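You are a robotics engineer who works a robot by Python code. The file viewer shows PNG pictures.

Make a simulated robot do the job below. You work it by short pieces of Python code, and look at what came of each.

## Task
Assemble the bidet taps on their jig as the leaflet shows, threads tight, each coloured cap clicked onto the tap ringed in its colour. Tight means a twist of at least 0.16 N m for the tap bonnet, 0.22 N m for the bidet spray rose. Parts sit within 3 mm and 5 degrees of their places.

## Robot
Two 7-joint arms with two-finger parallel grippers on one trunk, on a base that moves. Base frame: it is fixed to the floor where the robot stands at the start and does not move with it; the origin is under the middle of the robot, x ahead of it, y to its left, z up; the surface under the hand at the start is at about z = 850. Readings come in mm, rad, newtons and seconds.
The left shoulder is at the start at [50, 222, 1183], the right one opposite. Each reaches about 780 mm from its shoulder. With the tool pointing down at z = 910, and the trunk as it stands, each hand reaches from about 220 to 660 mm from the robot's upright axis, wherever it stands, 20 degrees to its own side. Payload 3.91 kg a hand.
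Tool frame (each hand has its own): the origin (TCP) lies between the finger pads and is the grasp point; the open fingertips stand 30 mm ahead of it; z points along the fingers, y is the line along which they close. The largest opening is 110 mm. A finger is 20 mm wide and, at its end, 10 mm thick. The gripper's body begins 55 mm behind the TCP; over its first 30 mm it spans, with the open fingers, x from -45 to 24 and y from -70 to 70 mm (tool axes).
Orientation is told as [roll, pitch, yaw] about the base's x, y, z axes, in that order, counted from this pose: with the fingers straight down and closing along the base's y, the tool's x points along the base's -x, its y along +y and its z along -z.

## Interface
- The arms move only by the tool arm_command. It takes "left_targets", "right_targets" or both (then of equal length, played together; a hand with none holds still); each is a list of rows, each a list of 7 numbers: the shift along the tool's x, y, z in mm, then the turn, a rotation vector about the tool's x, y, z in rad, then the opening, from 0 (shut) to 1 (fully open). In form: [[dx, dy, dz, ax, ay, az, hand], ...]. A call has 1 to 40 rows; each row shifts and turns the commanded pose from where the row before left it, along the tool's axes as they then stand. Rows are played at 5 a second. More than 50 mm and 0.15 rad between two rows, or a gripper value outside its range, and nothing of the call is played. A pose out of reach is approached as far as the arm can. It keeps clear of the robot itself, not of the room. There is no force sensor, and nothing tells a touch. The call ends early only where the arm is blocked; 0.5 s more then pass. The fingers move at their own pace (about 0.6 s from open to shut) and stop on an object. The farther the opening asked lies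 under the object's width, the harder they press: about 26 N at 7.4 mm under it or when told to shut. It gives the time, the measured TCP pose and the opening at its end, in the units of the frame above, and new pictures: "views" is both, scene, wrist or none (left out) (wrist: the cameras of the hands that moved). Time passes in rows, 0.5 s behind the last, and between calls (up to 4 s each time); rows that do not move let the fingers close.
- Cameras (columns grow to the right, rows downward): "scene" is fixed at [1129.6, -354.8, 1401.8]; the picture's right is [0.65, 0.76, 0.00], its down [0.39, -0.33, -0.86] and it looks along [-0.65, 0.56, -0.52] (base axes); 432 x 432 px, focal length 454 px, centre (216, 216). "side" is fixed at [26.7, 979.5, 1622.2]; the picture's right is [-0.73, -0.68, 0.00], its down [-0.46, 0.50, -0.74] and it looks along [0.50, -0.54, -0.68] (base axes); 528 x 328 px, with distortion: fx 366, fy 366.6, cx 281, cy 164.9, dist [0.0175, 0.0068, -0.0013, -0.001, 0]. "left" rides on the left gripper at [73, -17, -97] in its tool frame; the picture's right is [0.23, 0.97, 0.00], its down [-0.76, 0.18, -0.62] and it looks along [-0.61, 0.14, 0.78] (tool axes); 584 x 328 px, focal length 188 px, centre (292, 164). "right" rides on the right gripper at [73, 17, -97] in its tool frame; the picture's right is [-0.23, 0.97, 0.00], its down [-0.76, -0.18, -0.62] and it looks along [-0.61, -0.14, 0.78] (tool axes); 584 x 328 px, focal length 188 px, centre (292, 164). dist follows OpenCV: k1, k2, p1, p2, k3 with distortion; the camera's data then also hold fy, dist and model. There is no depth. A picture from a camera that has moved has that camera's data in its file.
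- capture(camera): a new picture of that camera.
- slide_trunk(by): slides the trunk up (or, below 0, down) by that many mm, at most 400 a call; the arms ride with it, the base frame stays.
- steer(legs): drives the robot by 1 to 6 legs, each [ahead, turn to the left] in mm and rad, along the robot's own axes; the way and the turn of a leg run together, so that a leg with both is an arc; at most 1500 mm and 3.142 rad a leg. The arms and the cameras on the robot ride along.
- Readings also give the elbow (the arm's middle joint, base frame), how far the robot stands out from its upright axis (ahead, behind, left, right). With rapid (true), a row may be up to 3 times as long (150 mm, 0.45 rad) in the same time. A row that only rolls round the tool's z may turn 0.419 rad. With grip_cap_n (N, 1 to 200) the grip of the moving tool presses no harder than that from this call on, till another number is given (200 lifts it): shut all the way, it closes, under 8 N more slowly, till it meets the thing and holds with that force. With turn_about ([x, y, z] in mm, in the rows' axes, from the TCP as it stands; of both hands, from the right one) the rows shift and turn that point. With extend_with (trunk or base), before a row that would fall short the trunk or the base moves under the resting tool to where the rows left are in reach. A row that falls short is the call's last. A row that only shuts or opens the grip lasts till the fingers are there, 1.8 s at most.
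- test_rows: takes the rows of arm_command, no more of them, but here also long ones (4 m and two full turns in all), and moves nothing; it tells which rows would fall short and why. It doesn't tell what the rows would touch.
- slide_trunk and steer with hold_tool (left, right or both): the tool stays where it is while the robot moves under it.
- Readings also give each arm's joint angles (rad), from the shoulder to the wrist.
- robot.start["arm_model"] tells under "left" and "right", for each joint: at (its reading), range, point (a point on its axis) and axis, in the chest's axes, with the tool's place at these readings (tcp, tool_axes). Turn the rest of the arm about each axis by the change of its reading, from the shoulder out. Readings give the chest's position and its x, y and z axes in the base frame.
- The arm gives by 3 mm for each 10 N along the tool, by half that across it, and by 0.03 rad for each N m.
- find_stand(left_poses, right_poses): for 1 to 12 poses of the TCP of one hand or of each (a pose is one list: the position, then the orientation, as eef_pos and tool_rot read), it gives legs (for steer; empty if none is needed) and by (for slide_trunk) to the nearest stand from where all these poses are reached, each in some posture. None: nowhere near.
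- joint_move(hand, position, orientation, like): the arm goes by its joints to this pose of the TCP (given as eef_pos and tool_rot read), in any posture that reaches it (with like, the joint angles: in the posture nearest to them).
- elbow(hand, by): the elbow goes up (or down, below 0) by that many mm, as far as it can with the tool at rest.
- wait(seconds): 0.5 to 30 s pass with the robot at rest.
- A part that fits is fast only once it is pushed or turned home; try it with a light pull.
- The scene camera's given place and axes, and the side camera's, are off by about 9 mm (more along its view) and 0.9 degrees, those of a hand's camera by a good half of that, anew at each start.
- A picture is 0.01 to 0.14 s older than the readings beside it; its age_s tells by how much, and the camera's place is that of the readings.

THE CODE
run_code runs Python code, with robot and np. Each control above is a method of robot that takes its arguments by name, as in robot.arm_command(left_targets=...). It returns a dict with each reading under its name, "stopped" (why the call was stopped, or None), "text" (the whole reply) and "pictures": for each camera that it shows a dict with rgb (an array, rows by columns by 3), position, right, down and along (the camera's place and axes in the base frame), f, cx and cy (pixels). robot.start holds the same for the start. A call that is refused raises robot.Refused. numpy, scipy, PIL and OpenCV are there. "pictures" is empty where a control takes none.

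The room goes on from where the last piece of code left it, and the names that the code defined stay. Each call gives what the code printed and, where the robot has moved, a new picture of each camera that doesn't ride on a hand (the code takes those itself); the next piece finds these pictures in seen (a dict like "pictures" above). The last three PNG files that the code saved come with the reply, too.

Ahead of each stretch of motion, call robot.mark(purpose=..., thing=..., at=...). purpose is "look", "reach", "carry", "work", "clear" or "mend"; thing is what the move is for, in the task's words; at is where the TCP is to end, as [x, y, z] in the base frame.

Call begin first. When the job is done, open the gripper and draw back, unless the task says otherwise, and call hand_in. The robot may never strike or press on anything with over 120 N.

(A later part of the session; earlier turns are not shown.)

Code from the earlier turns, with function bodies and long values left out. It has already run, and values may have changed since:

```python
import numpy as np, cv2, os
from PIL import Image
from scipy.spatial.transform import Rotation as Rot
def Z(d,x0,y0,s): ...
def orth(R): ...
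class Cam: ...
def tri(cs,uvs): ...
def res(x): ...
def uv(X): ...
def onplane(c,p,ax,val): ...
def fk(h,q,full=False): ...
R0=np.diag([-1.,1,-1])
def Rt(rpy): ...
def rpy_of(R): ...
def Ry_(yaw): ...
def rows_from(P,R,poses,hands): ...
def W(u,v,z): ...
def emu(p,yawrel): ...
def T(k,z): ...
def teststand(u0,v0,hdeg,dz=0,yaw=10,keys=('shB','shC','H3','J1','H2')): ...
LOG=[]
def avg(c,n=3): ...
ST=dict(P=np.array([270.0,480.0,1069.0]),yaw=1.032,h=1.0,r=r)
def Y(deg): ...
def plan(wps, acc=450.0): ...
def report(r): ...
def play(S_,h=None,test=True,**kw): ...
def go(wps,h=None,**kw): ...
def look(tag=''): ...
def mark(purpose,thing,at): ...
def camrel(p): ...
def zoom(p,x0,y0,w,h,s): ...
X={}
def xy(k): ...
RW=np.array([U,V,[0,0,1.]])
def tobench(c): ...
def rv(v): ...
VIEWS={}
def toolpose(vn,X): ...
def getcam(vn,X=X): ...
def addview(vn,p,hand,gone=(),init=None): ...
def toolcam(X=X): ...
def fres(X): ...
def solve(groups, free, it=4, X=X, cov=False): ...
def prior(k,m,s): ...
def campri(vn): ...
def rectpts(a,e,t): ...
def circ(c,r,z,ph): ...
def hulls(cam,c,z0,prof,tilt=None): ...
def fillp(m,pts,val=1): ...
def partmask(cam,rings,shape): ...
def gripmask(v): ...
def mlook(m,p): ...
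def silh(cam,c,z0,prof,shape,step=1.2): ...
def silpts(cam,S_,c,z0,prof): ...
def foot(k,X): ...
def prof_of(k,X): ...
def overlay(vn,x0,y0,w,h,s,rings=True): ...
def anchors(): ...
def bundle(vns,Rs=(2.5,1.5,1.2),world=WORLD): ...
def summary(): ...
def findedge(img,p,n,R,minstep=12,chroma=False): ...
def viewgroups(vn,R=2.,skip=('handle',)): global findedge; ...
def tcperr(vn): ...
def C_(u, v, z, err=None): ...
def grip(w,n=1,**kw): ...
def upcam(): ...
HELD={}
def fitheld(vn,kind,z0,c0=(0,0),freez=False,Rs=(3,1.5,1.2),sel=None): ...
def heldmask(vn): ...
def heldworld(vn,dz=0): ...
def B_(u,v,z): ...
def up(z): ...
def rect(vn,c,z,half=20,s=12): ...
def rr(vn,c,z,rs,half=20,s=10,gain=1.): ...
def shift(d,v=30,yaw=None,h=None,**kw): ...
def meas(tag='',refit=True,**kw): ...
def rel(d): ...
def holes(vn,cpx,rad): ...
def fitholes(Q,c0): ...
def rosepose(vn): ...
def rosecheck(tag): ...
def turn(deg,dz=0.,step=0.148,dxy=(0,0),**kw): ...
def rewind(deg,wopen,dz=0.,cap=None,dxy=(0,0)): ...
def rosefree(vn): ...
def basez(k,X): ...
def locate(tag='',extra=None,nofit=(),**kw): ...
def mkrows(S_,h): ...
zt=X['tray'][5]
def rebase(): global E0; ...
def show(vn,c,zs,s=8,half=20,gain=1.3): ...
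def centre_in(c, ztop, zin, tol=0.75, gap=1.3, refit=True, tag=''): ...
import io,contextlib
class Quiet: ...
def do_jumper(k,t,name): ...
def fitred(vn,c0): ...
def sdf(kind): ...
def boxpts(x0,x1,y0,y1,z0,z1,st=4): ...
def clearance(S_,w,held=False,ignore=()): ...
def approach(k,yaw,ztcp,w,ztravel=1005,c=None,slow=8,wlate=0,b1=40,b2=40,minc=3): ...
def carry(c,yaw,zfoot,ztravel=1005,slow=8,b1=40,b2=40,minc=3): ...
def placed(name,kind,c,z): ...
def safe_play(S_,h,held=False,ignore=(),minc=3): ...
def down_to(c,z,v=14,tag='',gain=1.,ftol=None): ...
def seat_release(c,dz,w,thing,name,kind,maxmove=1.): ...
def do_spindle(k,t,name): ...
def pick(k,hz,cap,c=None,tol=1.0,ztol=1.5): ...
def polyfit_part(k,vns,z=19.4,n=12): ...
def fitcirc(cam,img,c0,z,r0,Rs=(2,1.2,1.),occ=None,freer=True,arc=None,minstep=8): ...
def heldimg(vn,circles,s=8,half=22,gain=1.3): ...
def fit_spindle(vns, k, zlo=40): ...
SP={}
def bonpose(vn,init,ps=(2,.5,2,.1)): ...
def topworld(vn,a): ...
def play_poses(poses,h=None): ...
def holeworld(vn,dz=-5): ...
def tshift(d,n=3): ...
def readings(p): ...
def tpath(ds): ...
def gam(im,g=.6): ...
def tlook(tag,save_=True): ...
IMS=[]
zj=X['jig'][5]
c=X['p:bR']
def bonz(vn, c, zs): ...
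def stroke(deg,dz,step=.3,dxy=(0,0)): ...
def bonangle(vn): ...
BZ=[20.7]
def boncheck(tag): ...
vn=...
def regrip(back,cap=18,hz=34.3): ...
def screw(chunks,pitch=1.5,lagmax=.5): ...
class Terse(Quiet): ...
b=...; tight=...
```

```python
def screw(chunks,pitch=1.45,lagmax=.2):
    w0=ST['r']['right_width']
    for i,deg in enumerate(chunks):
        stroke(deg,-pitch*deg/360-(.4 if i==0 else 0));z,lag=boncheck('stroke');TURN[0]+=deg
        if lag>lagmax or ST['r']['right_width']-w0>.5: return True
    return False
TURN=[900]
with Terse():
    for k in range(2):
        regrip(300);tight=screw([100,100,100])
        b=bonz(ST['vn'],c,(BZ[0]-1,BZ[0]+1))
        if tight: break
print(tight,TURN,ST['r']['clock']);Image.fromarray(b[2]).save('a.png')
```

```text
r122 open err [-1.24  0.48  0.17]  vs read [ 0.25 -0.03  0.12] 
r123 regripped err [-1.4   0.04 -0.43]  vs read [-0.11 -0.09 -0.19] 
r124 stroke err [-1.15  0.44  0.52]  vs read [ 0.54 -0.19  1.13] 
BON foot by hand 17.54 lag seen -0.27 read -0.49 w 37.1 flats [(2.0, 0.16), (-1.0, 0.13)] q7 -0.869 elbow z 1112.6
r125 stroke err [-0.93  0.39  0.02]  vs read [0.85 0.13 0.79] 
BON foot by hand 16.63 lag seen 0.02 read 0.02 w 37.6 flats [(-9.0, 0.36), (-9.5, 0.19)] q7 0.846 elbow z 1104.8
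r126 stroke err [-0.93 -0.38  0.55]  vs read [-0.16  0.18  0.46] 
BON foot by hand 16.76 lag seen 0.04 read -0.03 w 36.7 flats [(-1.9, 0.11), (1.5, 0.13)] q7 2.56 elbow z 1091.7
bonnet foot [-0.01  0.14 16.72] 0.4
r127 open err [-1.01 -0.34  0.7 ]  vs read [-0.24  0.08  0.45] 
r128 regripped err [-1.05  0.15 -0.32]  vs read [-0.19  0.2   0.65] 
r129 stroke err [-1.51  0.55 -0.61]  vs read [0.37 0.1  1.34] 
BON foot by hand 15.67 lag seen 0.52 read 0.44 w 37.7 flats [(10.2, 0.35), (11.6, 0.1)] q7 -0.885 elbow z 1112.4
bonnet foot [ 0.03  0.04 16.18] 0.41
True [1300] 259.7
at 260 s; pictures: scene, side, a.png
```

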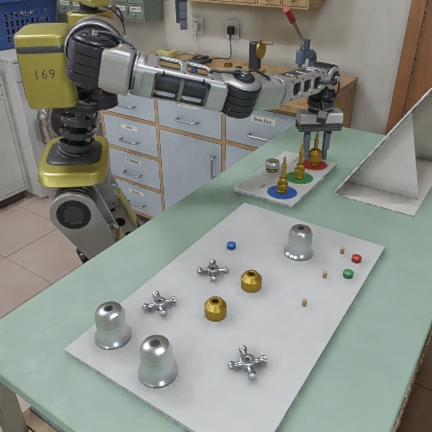

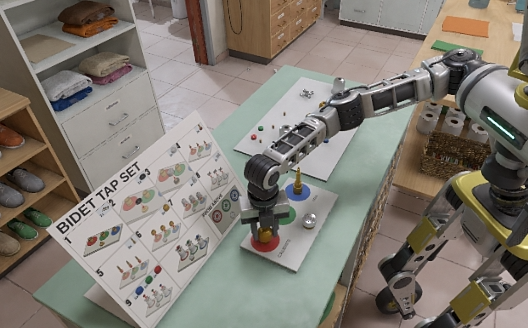

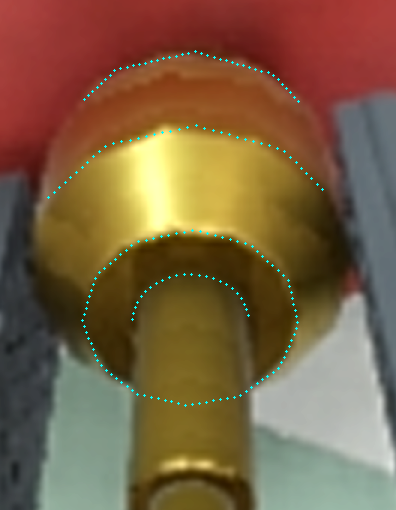

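```python
with Quiet():
    mark('clear','tap bonnet',B_(*c,zj+51));grip(50);placed('boR','bonnet',c,16.5);locate('free');rebase()
    X['p:boB']=X['p:boB']+[0,-.2]
    mark('reach','tap bonnet',B_(*X['p:boB'],zt+35))
    approach('boB',128.2,zt+30+5.5,52,ztravel=1022,b1=25,b2=40)
    vn=locate('boB at')
    assert np.hypot(*(X['c:'+vn][:2]-X['p:boB']))<4
    vn=pick('boB',5,20,tol=1.0)
    fitheld(vn,'bonnet',HELD['z']);print(heldworld(vn)[:2]-X['p:boB'])
    a,im=bonpose(vn,[*HELD['c'],HELD['z']+29,0],ps=(1,.5,.05,.002))
    print(fitcirc(upcam(),VIEWS[vn]['img'],HELD['c'],HELD['z']+29,6.5))
Image.fromarray(im).save('a.png')
vs=[k for k in VIEWS if k[0]=='r' and 'SG' not in VIEWS[k]['gone'] and VIEWS[k]['p']['tag'] in('free','S3 at','boA at','boB at','open','upright','stroke','bo over')]
print(vs);SP['G']=fit_spindle(vs,'SG');SP['B']=fit_spindle([v_ for v_ in vs if 'SB' not in VIEWS[v_]['gone']],'SB')
```

```text
t 260.2 cmd [577.63 458.31 913.41] 128.0 err(uvz) [-1.19  0.74 -2.01] rot [-0.18 -0.15 -0.15] w 49.6
r130 free tcp [576.1  458.8  912.81] err [-1.52  0.49 -0.6 ] tilt [-0.12 -0.04 -0.05] vs read [0.32 0.12 1.41] res 0.11
clear {'boR': 7.0, 'boB': 7.5, 'SR': 8.1, 'bR': 12.5, 'H1': 16.0, 'JR': 17.3}
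t 265.5 cmd [686.35 -72.43 893.29] 128.2 err(uvz) [-2.55 -0.04 -0.19] rot [-0.11 -0.06 -0.35] w 52.1
r131 boB at tcp [685.2  -73.14 893.7 ] err [-1.16 -0.7   0.41] tilt [-0.07 -0.04 -0.35] vs read [ 0.38 -0.23 -0.16] res 0.18
OFF [-1.16 -0.7   0.91]
t 265.9 cmd [687.28 -71.87 892.56] 128.2 err(uvz) [-1.4  -2.12 -0.36] rot [-0.02 -0.13 -0.35] w 52.1
t 267.1 cmd [687.28 -71.87 892.56] 128.2 err(uvz) [-1.4  -2.12 -0.46] rot [ 0.03  0.05 -0.12] w 36.7
r132 boB gripped tcp [686.46 -73.37 892.92] err [-0.82 -1.5   0.36] tilt [-0.06 -0.03 -0.32] vs read [0.33 0.82 0.32] res 0.13
held bonnet [ 1.03 -0.08] [-35.13] n 129 res 0.26
[-0.44 -0.12]
r132 top [ 1.15 -0.03 -6.14] tilt deg 0.0 res 0.22 191 res 0.22
(array([0.69, 0.25]), np.float64(6.366930487504827), 90, np.float64(0.17910027107803653))
['r73', 'r74', 'r82', 'r83', 'r85', 'r110', 'r114', 'r116', 'r117', 'r118', 'r120', 'r121', 'r122', 'r124', 'r125', 'r126', 'r127', 'r129', 'r130', 'r131']
SG foot [ 0.25 -0.18] lean deg [ 0.11 -0.1 ] at shank top [ 0.37 -0.28] views 4
SB foot [0.32 0.01] lean deg [-0.29  0.01] at shank top [0.01 0.02] views 1
at 267 s; pictures: scene, side, a.png
```

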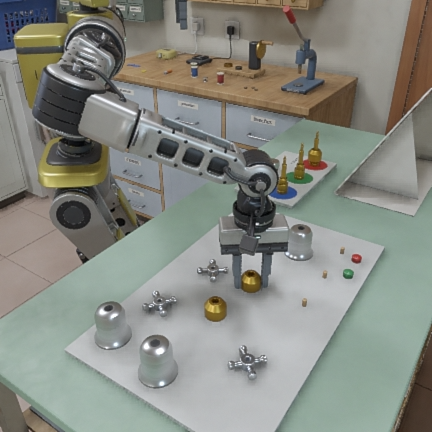

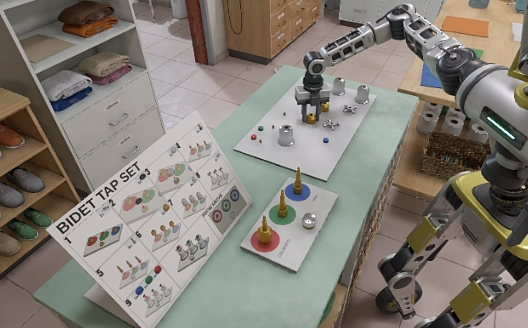

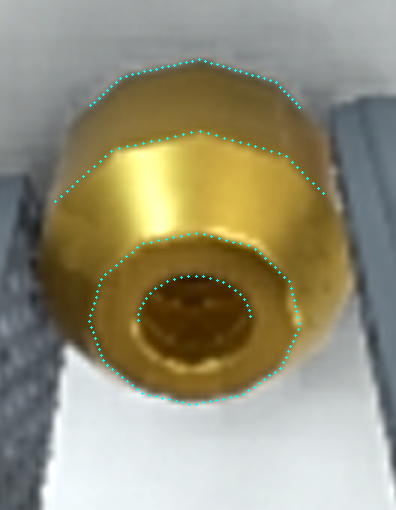

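```python
HELD['c']=np.array([1.0,0.03]);c=X['p:bG'];cs=c+[.35,-.27]
def hlook(tag,cs):
    vn=locate(tag,extra=heldmask);o=heldworld(vn)-np.r_[cs,zj];print('OFF',o,'q7',ST['r']['right_joint angles'][6])
    IMS.append(np.vstack([gam(zoom(LOG[-1],275,130,33,50,8)),gam(rr(vn,cs,zj+94.7,[2.4],16.5,8,1.))]));Image.fromarray(np.hstack(IMS[-6:])).save('a.png');return o
def creep(o,z,gain=.8,n=None):
    # sideways part first, then straight down, slowly
    d=np.array([-o[0]*gain,-o[1]*gain,z-o[2]]);n=n or max(3,int(abs(d[2])/2.5)+2)
    f=np.arange(1,n+1)/n;zf=(1-np.cos(np.pi*f))/2*.6+f*.4;lf=np.clip(np.arange(1,n+1)/max(1,n//2),0,1)
    play([np.r_[rel([d[0]*l,d[1]*l,d[2]*q]),ST['yaw']] for l,q in zip(lf,zf)])
IMS=[]
with Quiet():
    mark('carry','tap bonnet onto the green tap',B_(*c,zj+21+35))
    rebase();carry(cs,238,zj+66,ztravel=1030,b2=20)
    o=hlook('over',cs)
    creep(o,55,.6);o=hlook('near',cs)
    creep(o,50.6,.8);o=hlook('near',cs)
```

```text
clear {'SG': 8.5}
t 273.2 cmd [577.12 363.96 964.98] 238.0 err(uvz) [ 0.62  0.61 -0.98] rot [-0.02 -0.05 -0.41] w 36.7
r133 over tcp [578.92 365.16 965.42] err [1.79 1.21 0.44] tilt [-0.02 -0.07 -0.48] vs read [ 0.46 -0.11  0.49] res 0.11
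OFF [ 1.83  1.2  66.44] q7 -2.59
t 274.8 cmd [576.03 363.24 953.54] 238.0 err(uvz) [ 0.13  1.98 -0.94] rot [-0.02 -0.05 -0.41] w 36.7
r134 near tcp [576.91 364.86 954.04] err [0.89 1.63 0.5 ] tilt [-0.03 -0.05 -0.49] vs read [ 0.6  -0.16  0.5 ] res 0.1 
OFF [-0.19  0.89 55.07] q7 -2.587
t 275.8 cmd [576.17 362.52 949.07] 238.0 err(uvz) [-0.86  2.3  -0.07] rot [-0.02 -0.05 -0.41] w 36.7
r135 near tcp [577.28 364.32 949.88] err [1.1 1.8 0.8] tilt [-0.04 -0.03 -0.5 ] vs read [ 0.69 -0.33  0.39] res 0.09
OFF [ 0.16  0.34 50.9 ] q7 -2.588
at 276 s; pictures: scene, side, a.png
```

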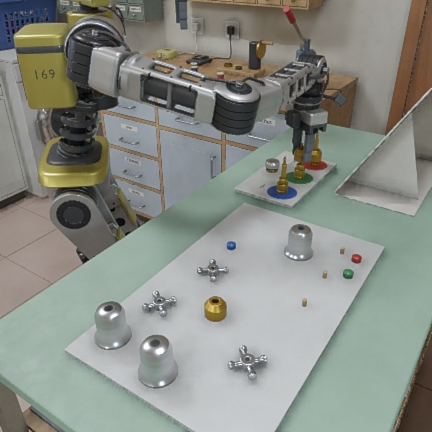

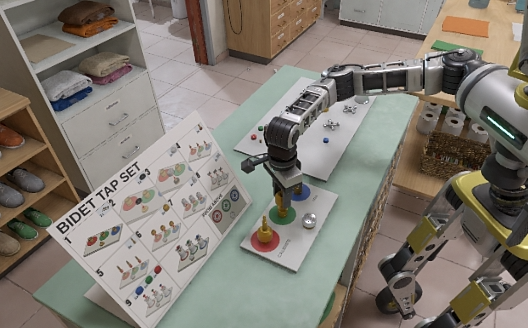

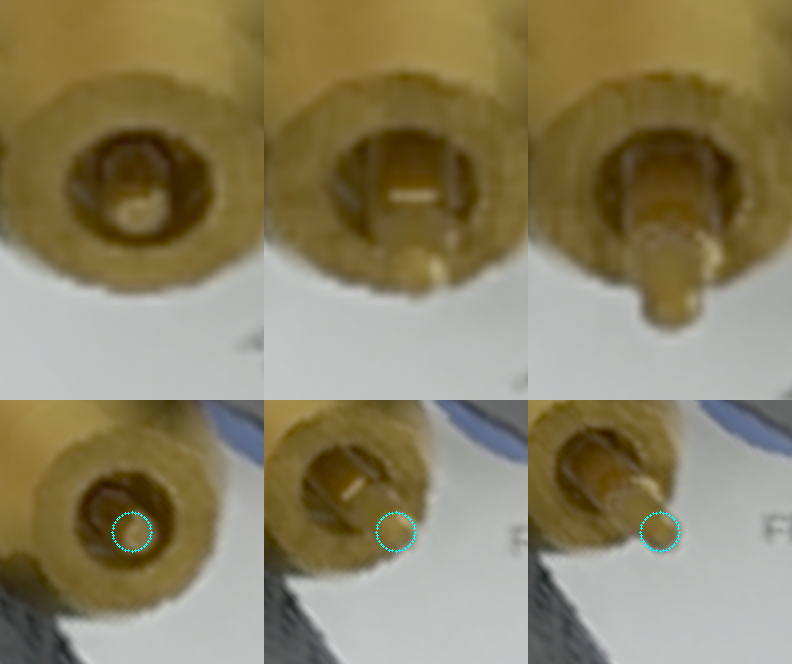

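```python
with Quiet():
    creep(o,46.6,.9,n=5);o=hlook('shank',cs)
    if o[2]<47.8:
        c2=c+[.15,-.12];o=heldworld(ST['vn'])-np.r_[c2,zj]
        creep(o,33,.7);o=hlook('low',c2)
        assert o[2]<35
        creep(o,28.8,.8);o=hlook('low',c2)
```

```text
t 277.0 cmd [576.03 362.21 944.78] 238.0 err(uvz) [ 0.09  1.76 -0.58] rot [-0.02 -0.05 -0.41] w 36.7
r136 shank tcp [576.57 363.93 945.1 ] err [0.54 1.71 0.32] tilt [-0.04 -0.01 -0.48] vs read [ 0.12 -0.22  0.1 ] res 0.09
OFF [-0.55 -0.05 46.12] q7 -2.588
t 278.7 cmd [576.28 362.35 931.65] 238.0 err(uvz) [ 0.05  0.11 -1.05] rot [-0.02 -0.05 -0.41] w 36.7
r137 low tcp [576.97 363.95 931.84] err [0.69 1.6  0.19] tilt [-0.06  0.   -0.5 ] vs read [0.38 0.77 0.47] res 0.12
OFF [ 0.04 -0.19 32.86] q7 -2.594
t 279.6 cmd [576.25 362.51 927.59] 238.0 err(uvz) [-0.26  2.86  0.51] rot [-0.05 -0.16 -0.41] w 36.7
r138 low tcp [576.77 364.59 928.66] err [0.52 2.08 1.07] tilt [-0.03 -0.06 -0.47] vs read [ 0.25 -0.32 -0.1 ] res 0.1 
OFF [-0.13  0.47 29.68] q7 -2.595
at 280 s; pictures: scene, side, a.png
```

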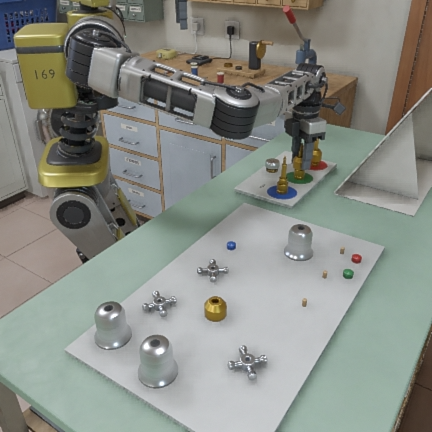

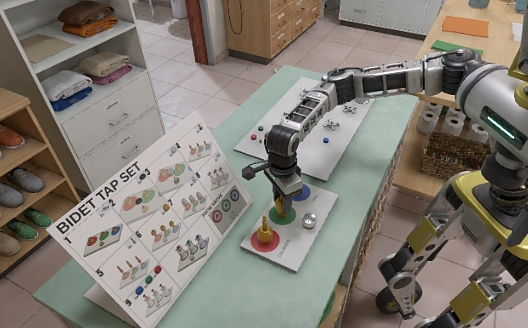

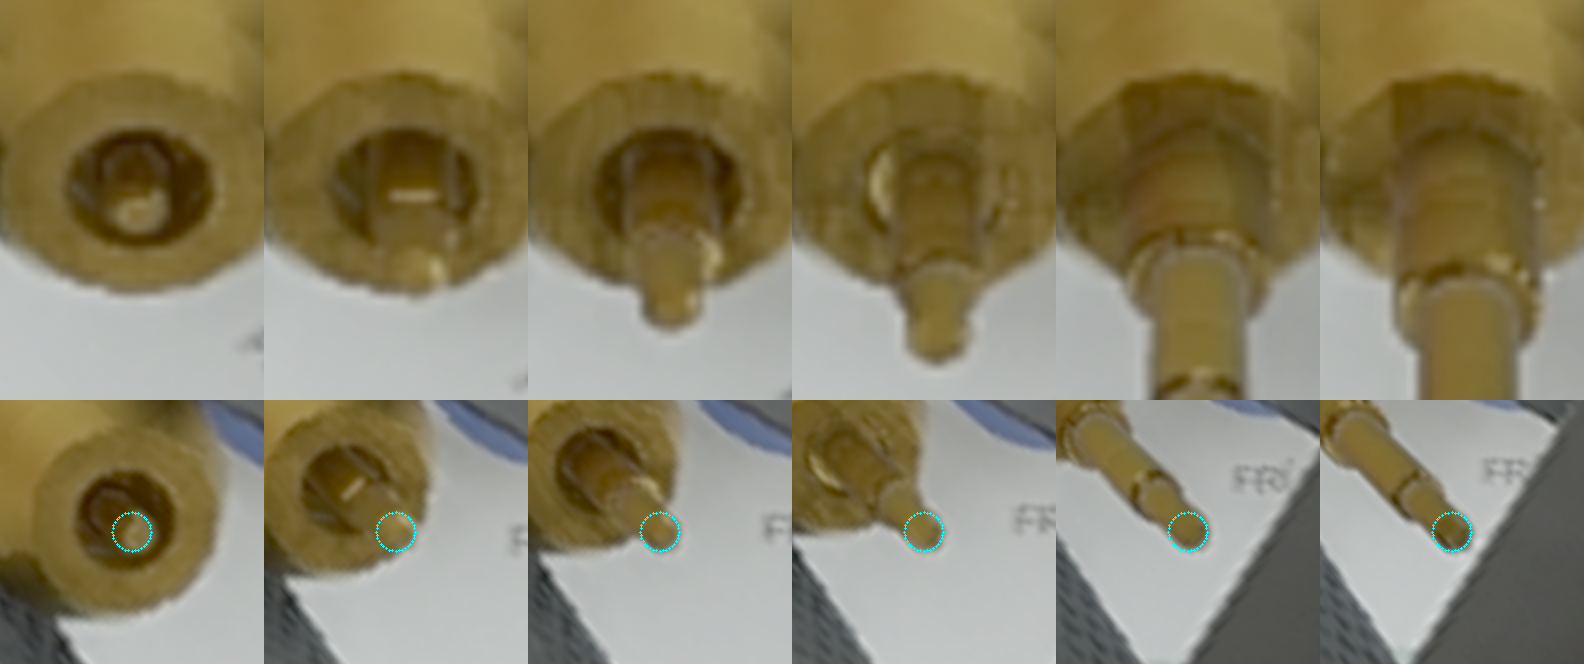

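```python
with Quiet():
    creep(o,24,.8,n=5);o=hlook('rim',c2)
    assert o[2]<25.3
    creep(o,19.2,.5,n=4);o=hlook('thread',c2)
```

```text
t 280.7 cmd [576.35 362.13 921.91] 238.0 err(uvz) [-0.86  1.81  1.59] rot [ 0.09 -0.09 -0.41] w 36.7
r139 rim tcp [576.74 363.31 925.04] err [0.39 1.18 3.13] tilt [ 0.12 -0.06 -0.51] vs read [ 0.76 -0.4   0.61] res 0.1 
OFF [-0.16 -0.72 26.06] q7 -2.595
Traceback (most recent call last):
  File "code85", line 4, in <module>
    assert o[2]<25.3
           ^^^^^^^^^
AssertionError
at 281 s; pictures: scene, side, a.png
```

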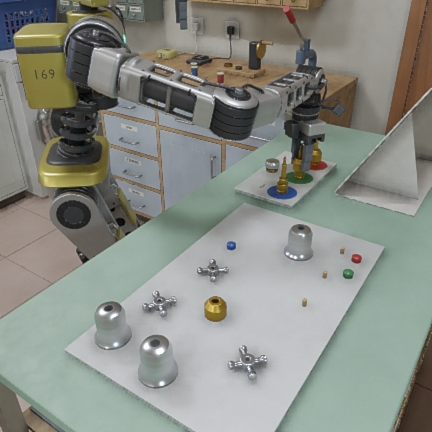

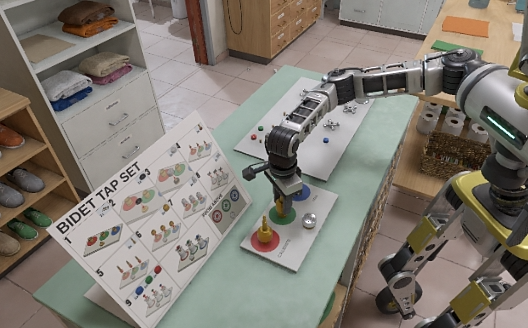

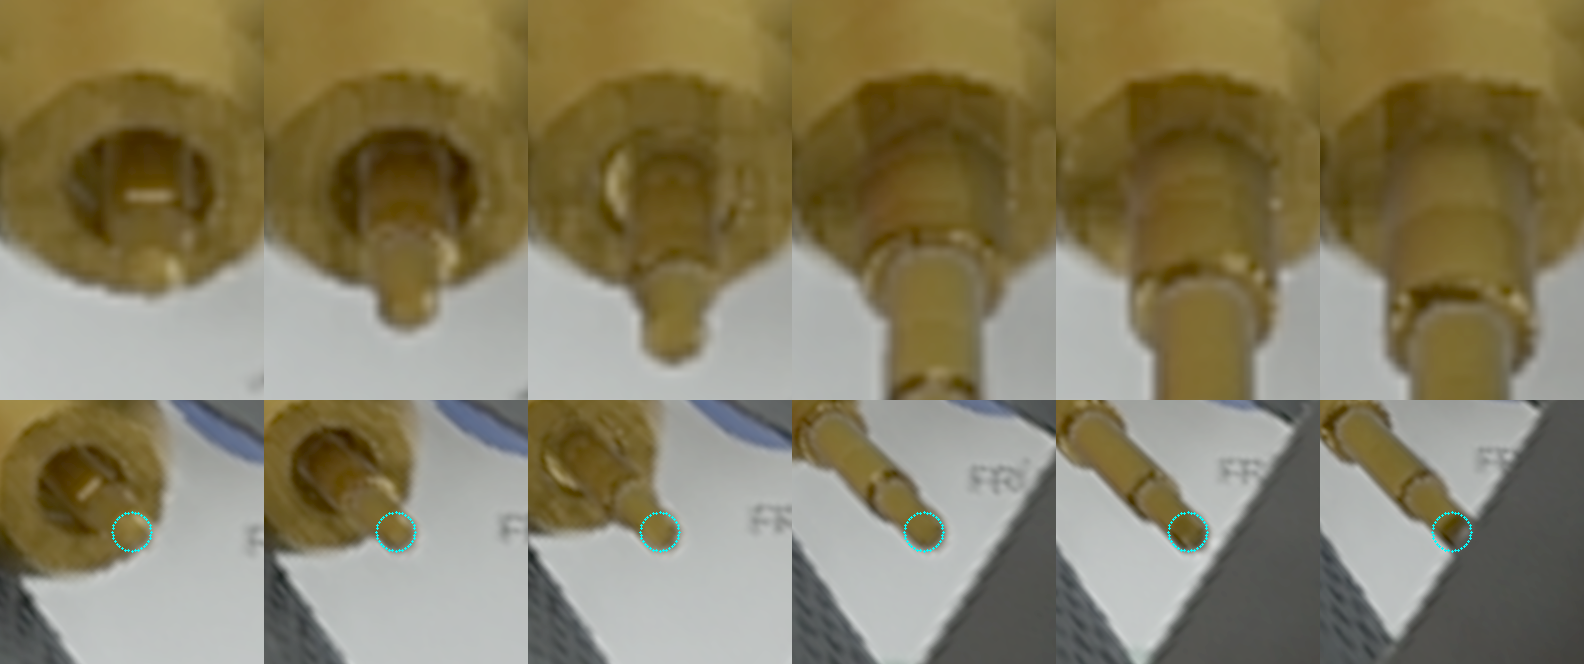

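```python
def slide(o,gain=1.1,ease=.8,n=3):
    d=np.array([-o[0]*gain,-o[1]*gain,0]);play([np.r_[rel(d*(i+1)/n+[0,0,ease]),ST['yaw']] for i in range(n)])
with Quiet():
    o=heldworld(ST['vn'])-np.r_[c,zj];slide(o,1.,.6);o=hlook('slide',c)
    assert o[2]<25.3
    creep(o,19.2,.5,n=4);o=hlook('thread',c)
```

```text
t 281.5 cmd [576.36 362.97 922.51] 238.0 err(uvz) [-1.9   1.37 -1.31] rot [-0.02 -0.05 -0.41] w 36.7
r140 slide tcp [576.37 364.25 922.91] err [0.01 1.29 0.4 ] tilt [-0.05  0.02 -0.46] vs read [0.92 0.22 0.55] res 0.11
OFF [-0.42 -0.   23.93] q7 -2.597
t 282.4 cmd [576.57 362.97 917.77] 238.0 err(uvz) [-1.43  1.59  1.13] rot [-0.2   0.12 -0.41] w 36.6
r141 thread tcp [576.87 364.03 919.72] err [0.29 1.06 1.95] tilt [-0.06  0.18 -0.46] vs read [ 0.63 -0.4   0.28] res 0.11
OFF [-0.02 -0.23 20.75] q7 -2.604
at 282 s; pictures: scene, side, a.png
```

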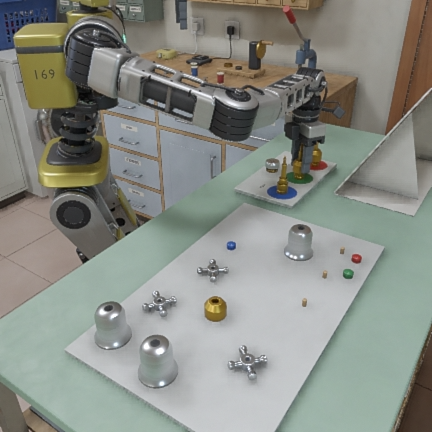

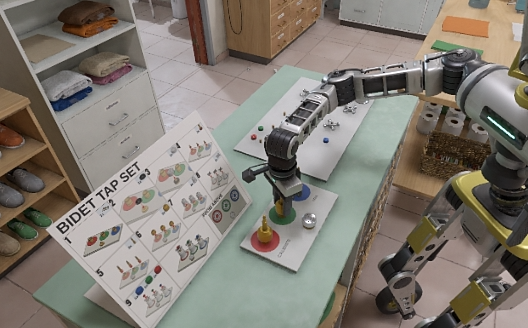

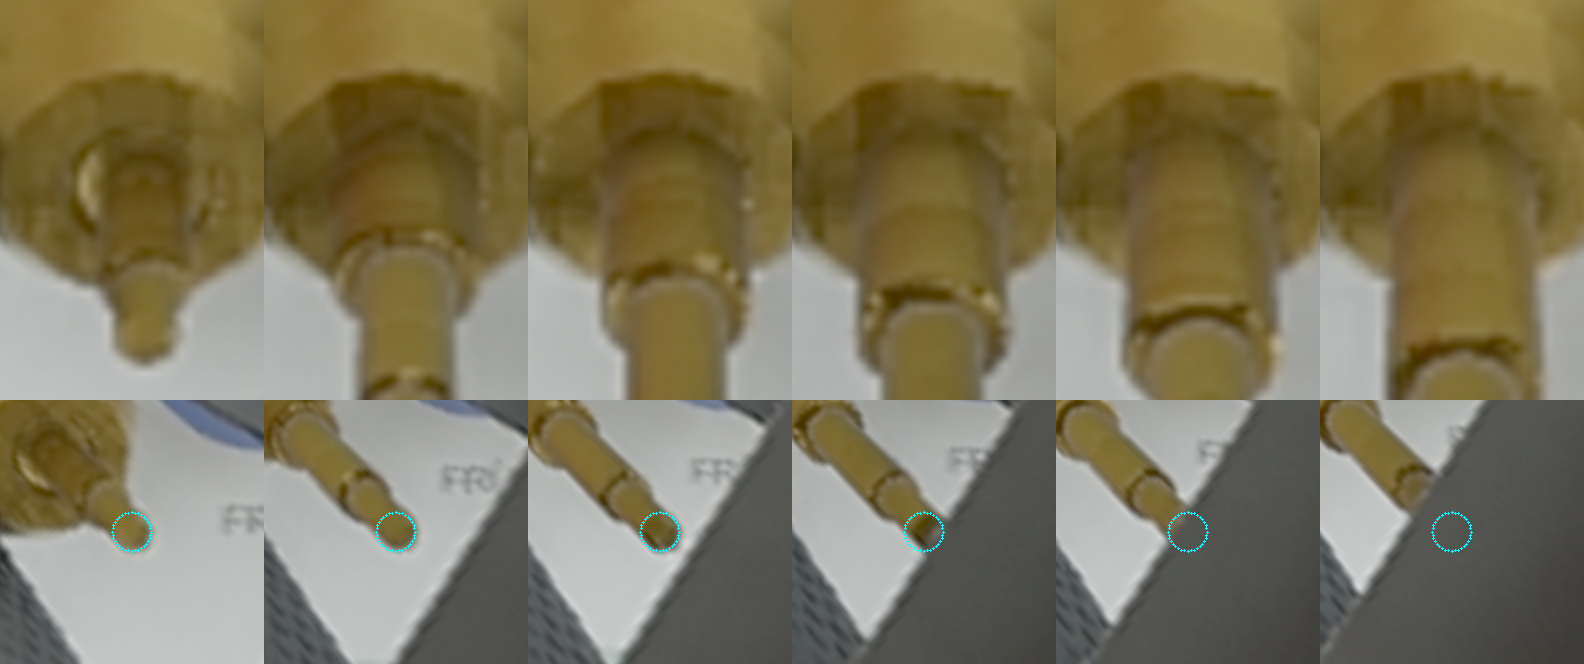

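```python
def stroke_ecc(deg,dz,step=.3):
    a=np.radians(deg);n=int(np.ceil((a-.26)/step));f=np.cumsum(np.r_[.13,np.full(n,(a-.26)/n),.13])
    off=lambda y:Ry_(y)@R0@np.r_[HELD['c'],0];ax=ST['P']+off(ST['yaw'])
    S_=np.array([np.r_[ax-off(ST['yaw']-x)+[0,0,dz*x/a],ST['yaw']-x] for x in f])
    return play(S_,rapid=True)
def screw_home():
    BZ[0]=20.72
    mark('work','screw on the tap bonnet',B_(*c,zj+16.5+34))
    stroke_ecc(300,-1.2);z,l0=boncheck('300');HELD['c']=np.zeros(2)
    assert z<20.1
    for k in range(2):
        regrip(300);stroke(300,-1.5);z,l0=boncheck('stroke');b=bonz(ST['vn'],c,(BZ[0]-.7,BZ[0]+.7));BZ[0]=(z+b[1][2])/2
    regrip(240,cap=24);stroke(150,-.9);z,l0=boncheck('1050')
    for i in range(4):
        turn(25,0,step=.12);z,lag=boncheck('tight')
        if lag-l0>.6: break
    b=bonz(ST['vn'],c,(BZ[0]-.7,BZ[0]+.7));return b
with Terse(): b=screw_home()
print(ST['r']['clock']);Image.fromarray(b[2]).save('a.png')
```

```text
r142 300 err [0.37 1.02 1.11]  vs read [-0.07 -0.18 -0.23] 
BON foot by hand 18.70 lag seen 0.00 read -0.06 w 36.6 flats [(-3.4, 0.16), (3.8, 0.11)] q7 2.464 elbow z 1030.1
r143 open err [ 1.13 -0.19 -1.08]  vs read [-0.09 -0.69 -0.67] 
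r144 regripped err [1.09 0.35 0.37]  vs read [-0.13 -0.39  0.15] 
r145 stroke err [ 0.82  0.2  -0.24]  vs read [-0.08  0.45  0.08] 
BON foot by hand 16.59 lag seen 0.10 read 0.05 w 36.6 flats [(-1.5, 0.27), (1.0, 0.06)] q7 2.459 elbow z 1028.3
bonnet foot [ 0.06  0.01 17.82] 0.34
r146 open err [-0.16  1.36 -1.31]  vs read [ 0.44 -0.15  0.39] 
r147 regripped err [0.46 0.74 0.49]  vs read [ 0.06 -0.36  0.98] 
r148 stroke err [0.46 0.6  0.15]  vs read [ 0.73 -0.08  0.28] 
BON foot by hand 15.36 lag seen -0.21 read -0.30 w 36.6 flats [(-3.3, 0.16), (-2.8, 0.13)] q7 2.464 elbow z 1029.5
bonnet foot [ 0.02  0.02 16.63] 0.32
r149 open err [ 1.06  1.12 -1.33]  vs read [0.4  0.34 0.52] 
r150 regripped err [ 1.09  1.   -0.82]  vs read [0.11 0.65 0.59] 
r151 1050 err [ 0.48  0.68 -0.4 ]  vs read [1.11 0.48 0.11] 
BON foot by hand 15.52 lag seen -0.37 read -0.45 w 36.3 flats [(-2.8, 0.28), (-1.3, 0.14)] q7 0.988 elbow z 1059.1
r152 tight err [ 0.55  0.85 -0.59]  vs read [0.81 0.5  0.04] 
BON foot by hand 15.33 lag seen 0.47 read 0.36 w 36.3 flats [(-2.0, 0.26), (3.7, 0.15)] q7 1.398 elbow z 1051.8
bonnet foot [ 0.12  0.11 16.31] 0.36
312.6
at 313 s; pictures: scene, side, a.png
```

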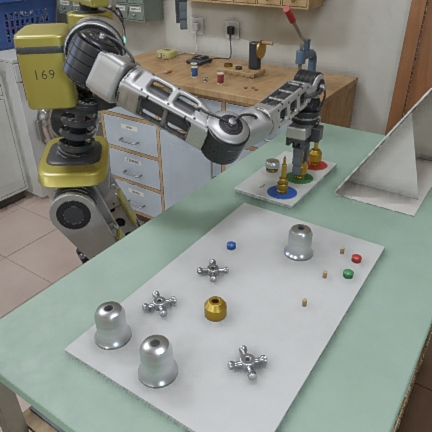

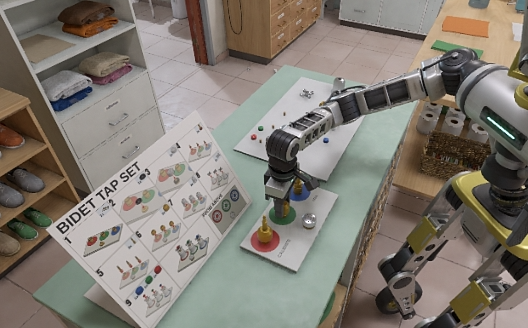

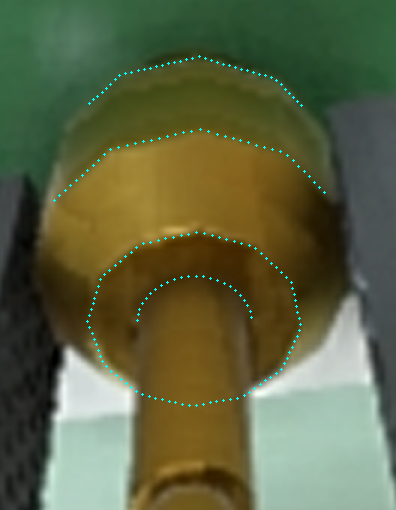

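```python
with Terse():
    turn(12,0,step=.1);z,lag=boncheck('tight')
```

```text
r153 tight err [ 0.57  0.91 -0.63]  vs read [1.17 0.06 0.28] 
BON foot by hand 15.28 lag seen 1.03 read 0.89 w 37.1 flats [(3.6, 0.19), (6.1, 0.2)] q7 1.587 elbow z 1051.2
at 313 s; pictures: scene, side
```

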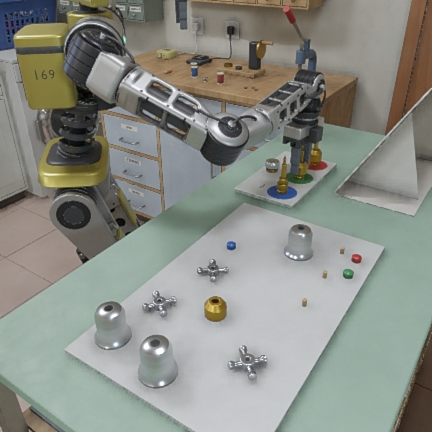

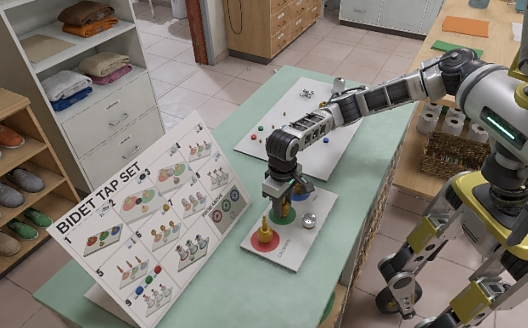

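```python
with Quiet():
    mark('clear','tap bonnet',B_(*c,zj+51));grip(50);placed('boG','bonnet',c,16.4);locate('free');rebase()
    mark('reach','tap bonnet',B_(*X['p:boC'],zt+35))
    approach('boC',99.8,zt+30+5.5,52,ztravel=1022,b1=25,b2=40)
    vn=locate('boC at')
    assert np.hypot(*(X['c:'+vn][:2]-X['p:boC']))<4
    vn=pick('boC',5,20,tol=1.3)
    fitheld(vn,'bonnet',HELD['z']);print(heldworld(vn)[:2]-X['p:boC'])
    a,im=bonpose(vn,[*HELD['c'],HELD['z']+29,0],ps=(1,.5,.05,.002))
    print(fitcirc(upcam(),VIEWS[vn]['img'],HELD['c'],HELD['z']+29,6.5))
Image.fromarray(im).save('a.png')
vs=['r82']+['r%d'%i for i in range(133,155)]
SP['B']=fit_spindle(vs,'SB')
```

```text
t 314.0 cmd [575.55 362.44 914.57] -9.0 err(uvz) [-0.81  2.54 -1.57] rot [-0.02  0.17 -0.2 ] w 50.2
r154 free tcp [576.26 365.22 914.16] err [ 0.71  2.78 -0.41] tilt [-0.01  0.34 -0.23] vs read [1.09 0.05 0.47] res 0.13
clear {'boG': 5.5, 'boC': 7.5, 'SG': 9.5, 'bG': 11.0, 'JG': 16.6}
t 320.3 cmd [ 672.56 -166.17  893.29] 99.8 err(uvz) [-2.93 -2.31 -3.09] rot [ 0.05  0.15 -0.02] w 51.7
r155 boC at tcp [ 670.03 -168.55  891.56] err [-2.53 -2.38 -1.73] tilt [0.08 0.13 0.01] vs read [-0.79 -0.2   0.4 ] res 0.06
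OFF [-2.53 -2.38 -1.23]
t 321.0 cmd [ 674.59 -164.27  894.27] 99.8 err(uvz) [-1.85 -2.37 -0.77] rot [0.08 0.1  0.15] w 51.7
t 321.7 cmd [ 674.59 -164.27  894.27] 99.8 err(uvz) [-1.73 -2.3  -0.67] rot [0.08 0.1  0.15] w 36.8
r156 boC gripped tcp [ 672.91 -167.38  894.54] err [-1.68 -3.11  0.27] tilt [0.08 0.12 0.05] vs read [-0.66 -0.    0.16] res 0.03
held bonnet [ 1.32 -0.13] [-36.75] n 132 res 0.2
[0.17 0.17]
r156 top [ 1.44 -0.05 -7.76] tilt deg 0.0 res 0.2 192 res 0.2 
(array([0.82, 0.1 ]), np.float64(6.22245212535915), 77, np.float64(0.15199838556709108))
SB foot [0.24 0.15] lean deg [-0.11 -0.08] at shank top [0.12 0.06] views 6
at 322 s; pictures: scene, side, a.png
```

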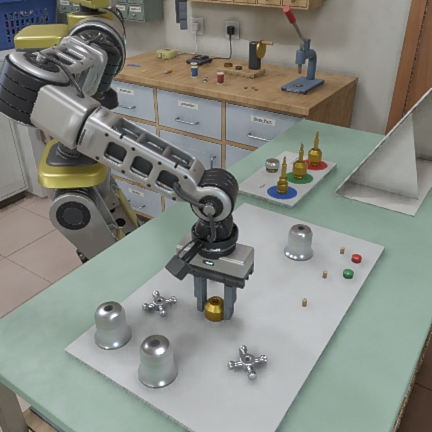

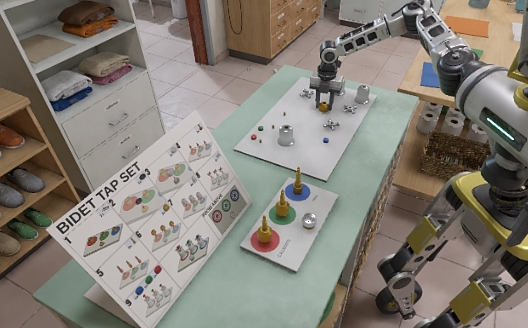

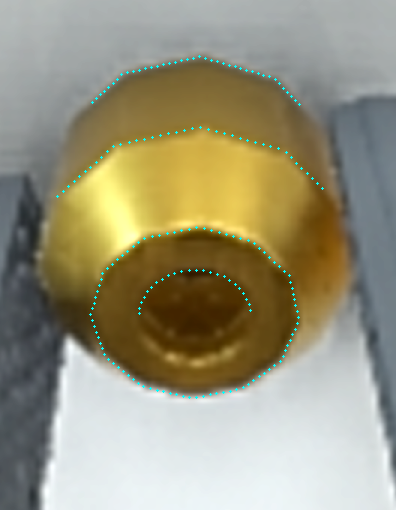

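```python
HELD['c']=np.array([1.28,0.]);c=X['p:bB'];cs=c+[.12,.06];IMS=[]
with Quiet():
    mark('carry','tap bonnet onto the blue tap',B_(*c,zj+21+36))
    rebase();E0=np.array([1.,1.,0]);carry(cs,241,zj+66,ztravel=1030,b2=20)
    o=hlook('over',cs)
    creep(o,55,.6);o=hlook('near',cs)
    creep(o,50.8,.8);o=hlook('near',cs)
    if np.hypot(*o[:2])<1.:
        creep(o,46.6,.9,n=5);o=hlook('shank',cs)
        if o[2]<47.8:
            creep(o,33,.7);o=hlook('low',c)
            assert o[2]<35
            creep(o,28.6,.7);o=hlook('low',c)
            creep(o,24,.6,n=5);o=hlook('rim',c)
```

```text
clear {'SB': 7.5}
t 328.2 cmd [575.74 268.65 966.6 ] 241.0 err(uvz) [ 0.64  2.68 -0.4 ] rot [-0.14 -0.08 -0.21] w 36.8
r157 over tcp [576.94 271.49 966.04] err [ 1.21  2.83 -0.56] tilt [-0.15  0.02 -0.29] vs read [-0.62 -0.1  -0.27] res 0.07
OFF [ 0.19  1.74 65.44] q7 -2.599
t 329.8 cmd [575.63 267.61 956.16] 241.0 err(uvz) [ 0.71  1.35 -0.46] rot [-0.14 -0.08 -0.21] w 36.8
r158 near tcp [577.05 268.93 955.85] err [ 1.43  1.32 -0.31] tilt [-0.13  0.   -0.24] vs read [-0.5   0.06  0.27] res 0.07
OFF [ 0.31 -0.81 55.25] q7 -2.604
t 330.7 cmd [575.38 268.25 951.71] 241.0 err(uvz) [ 1.31  1.96 -0.01] rot [-0.14 -0.08 -0.21] w 36.8
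r159 near tcp [576.62 270.17 952.38] err [1.24 1.92 0.67] tilt [-0.11 -0.   -0.29] vs read [-0.18  0.39  0.19] res 0.07
OFF [-0.13  0.45 51.78] q7 -2.602
t 331.9 cmd [575.49 267.85 946.53] 241.0 err(uvz) [ 2.05  2.85 -1.03] rot [-0.14 -0.08 -0.21] w 36.8
r160 shank tcp [577.06 270.03 947.03] err [1.57 2.18 0.51] tilt [-0.11  0.03 -0.28] vs read [-0.6   0.18  0.4 ] res 0.08
OFF [ 0.3   0.3  46.43] q7 -2.606
t 333.6 cmd [575.28 267.64 933.09] 241.0 err(uvz) [-0.21  1.99 -0.79] rot [-0.14 -0.08 -0.21] w 36.8
r161 low tcp [576.13 269.61 932.91] err [ 0.85  1.97 -0.18] tilt [-0.08  0.02 -0.28] vs read [-0.18  0.04  0.25] res 0.09
OFF [-0.5  -0.04 32.31] q7 -2.608
t 334.4 cmd [575.64 267.66 929.38] 241.0 err(uvz) [0.28 2.04 0.12] rot [-0.14 -0.08 -0.21] w 36.8
r162 low tcp [577.12 270.57 930.62] err [1.48 2.9  1.24] tilt [-0.14 -0.02 -0.28] vs read [0.34 0.66 0.97] res 0.09
OFF [ 0.51  0.89 30.02] q7 -2.613
t 335.6 cmd [575.33 267.13 923.36] 241.0 err(uvz) [-0.14  3.29  4.84] rot [ 0.07 -0.43 -0.38] w 36.4
r163 rim tcp [577.18 271.08 929.62] err [1.85 3.94 6.26] tilt [ 0.05 -0.36 -0.3 ] vs read [0.85 0.35 1.27] res 0.08
OFF [ 0.79  1.52 29.01] q7 -2.613
at 336 s; pictures: scene, side, a.png
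```

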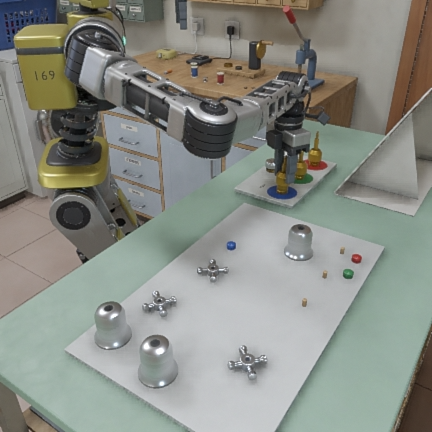

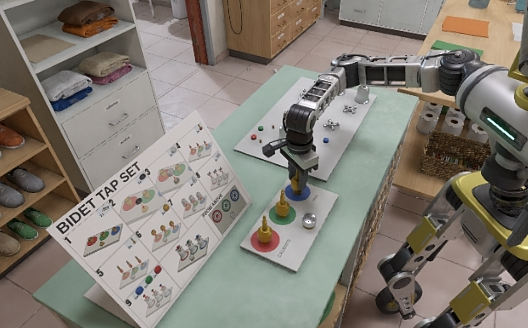

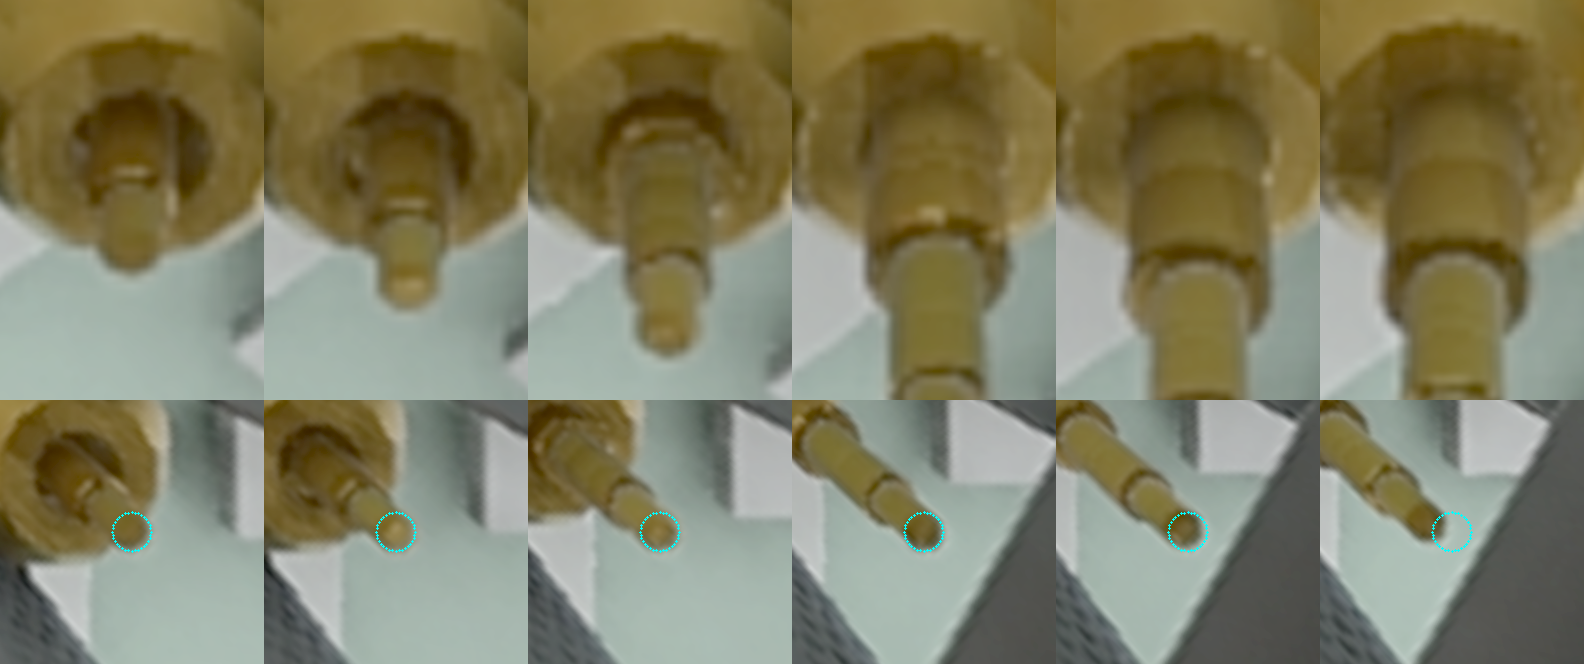

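```python
with Quiet():
    mark('mend','tap bonnet onto the blue tap',B_(*c,zj+21+36))
    play([np.r_[rel(d),ST['yaw']] for d in([0,0,3],[-.1,-.2,5.],[-.2,-.5,5.4],[-.2,-.7,5.2])]);o=hlook('ease',c)
    ims=[]
    for v_ in('r161','r163',ST['vn']):
        a,im=bonpose(v_,[*HELD['c'],HELD['z']+29,0],ps=(1,.3,.5,.05));ims.append(im)
Image.fromarray(np.hstack(ims)).save('b.png')
```

```text
t 336.5 cmd [575.13 266.43 928.56] 241.0 err(uvz) [ 0.65  3.51 -1.76] rot [ 0.18  0.02 -0.32] w 36.6
r164 ease tcp [576.48 269.74 927.84] err [ 1.35  3.3  -0.72] tilt [ 0.11  0.02 -0.3 ] vs read [-0.08  0.25  0.33] res 0.09
OFF [-0.15  0.22 27.23] q7 -2.611
r161 top [ 0.27 -0.03 -7.6 ] tilt deg -2.0 res 0.27 100 res 0.27
r163 top [ 0.53  0.16 -7.74] tilt deg 2.0 res 0.31 110 res 0.31
r164 top [ 0.65  0.14 -7.63] tilt deg 1.8 res 0.42 108 res 0.42
at 337 s; pictures: scene, side, a.png, b.png
```

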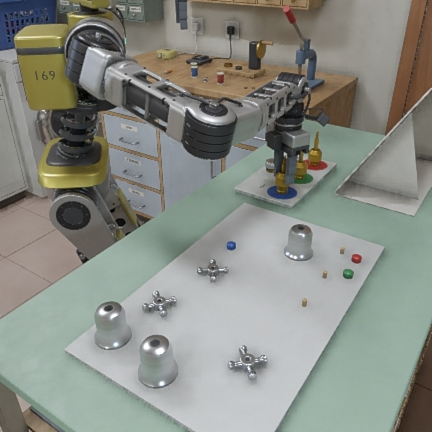

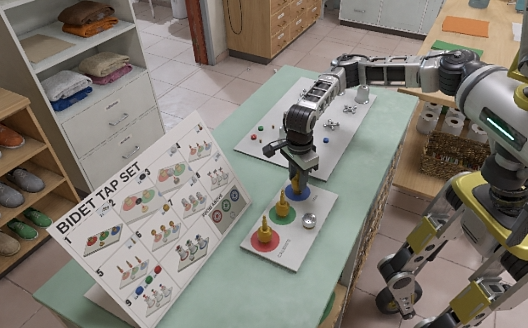

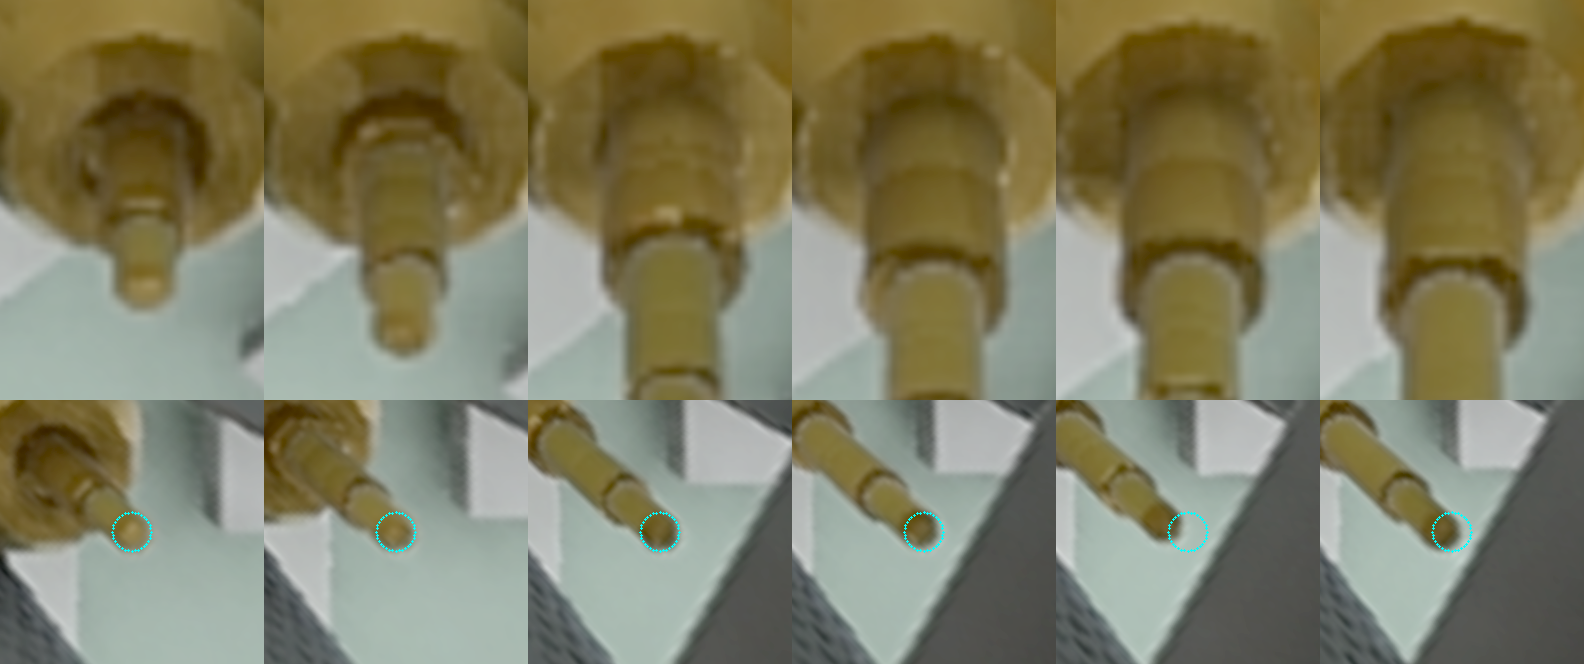

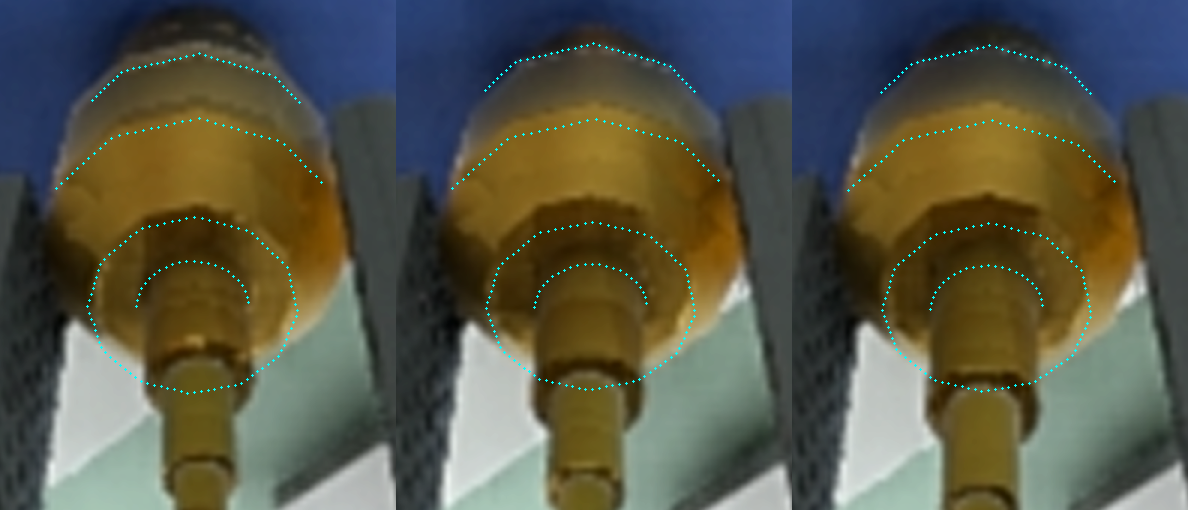

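```python
def bonbest(vn,inits,ps=(1.5,.3,1.5,.05)):
    out=[]
    for ini in inits:
        with contextlib.redirect_stdout(io.StringIO()) as b: a,im=bonpose(vn,ini,ps=ps)
        t=b.getvalue().split('res')[1].split();out.append((float(t[0])+.004*(194-int(t[1])),a,im))
    out.sort(key=lambda a:a[0]);a=out[0][1];print(vn,'top',a[:3],'tilt',round(np.degrees(a[3]),1),'score',round(out[0][0],2),'world',topworld(vn,a)-np.r_[c,zj+29]);return a,out[0][2]
ims=[]
for v_ in('r157','r161','r163','r164'):
    a,im=bonbest(v_,[[x,0,z,t] for x in(-1,1.3) for z in(-12,-10,-8) for t in(-.08,0,.08)]);ims.append(im)
Image.fromarray(np.hstack(ims)).save('b.png')
```

```text
r157 top [  0.95  -0.03 -11.58] tilt 0.5 score 0.2 world [ 0.45  2.16 61.61]
r161 top [  1.06   0.01 -11.86] tilt 0.4 score 0.27 world [-0.39  0.18 28.2 ]
r163 top [  0.23  -0.05 -11.88] tilt -3.0 score 0.23 world [ 1.11  2.43 24.89]
r164 top [ -0.3    0.01 -11.2 ] tilt -4.1 score 0.27 world [ 0.63  1.54 23.78]
at 337 s; pictures: b.png
```

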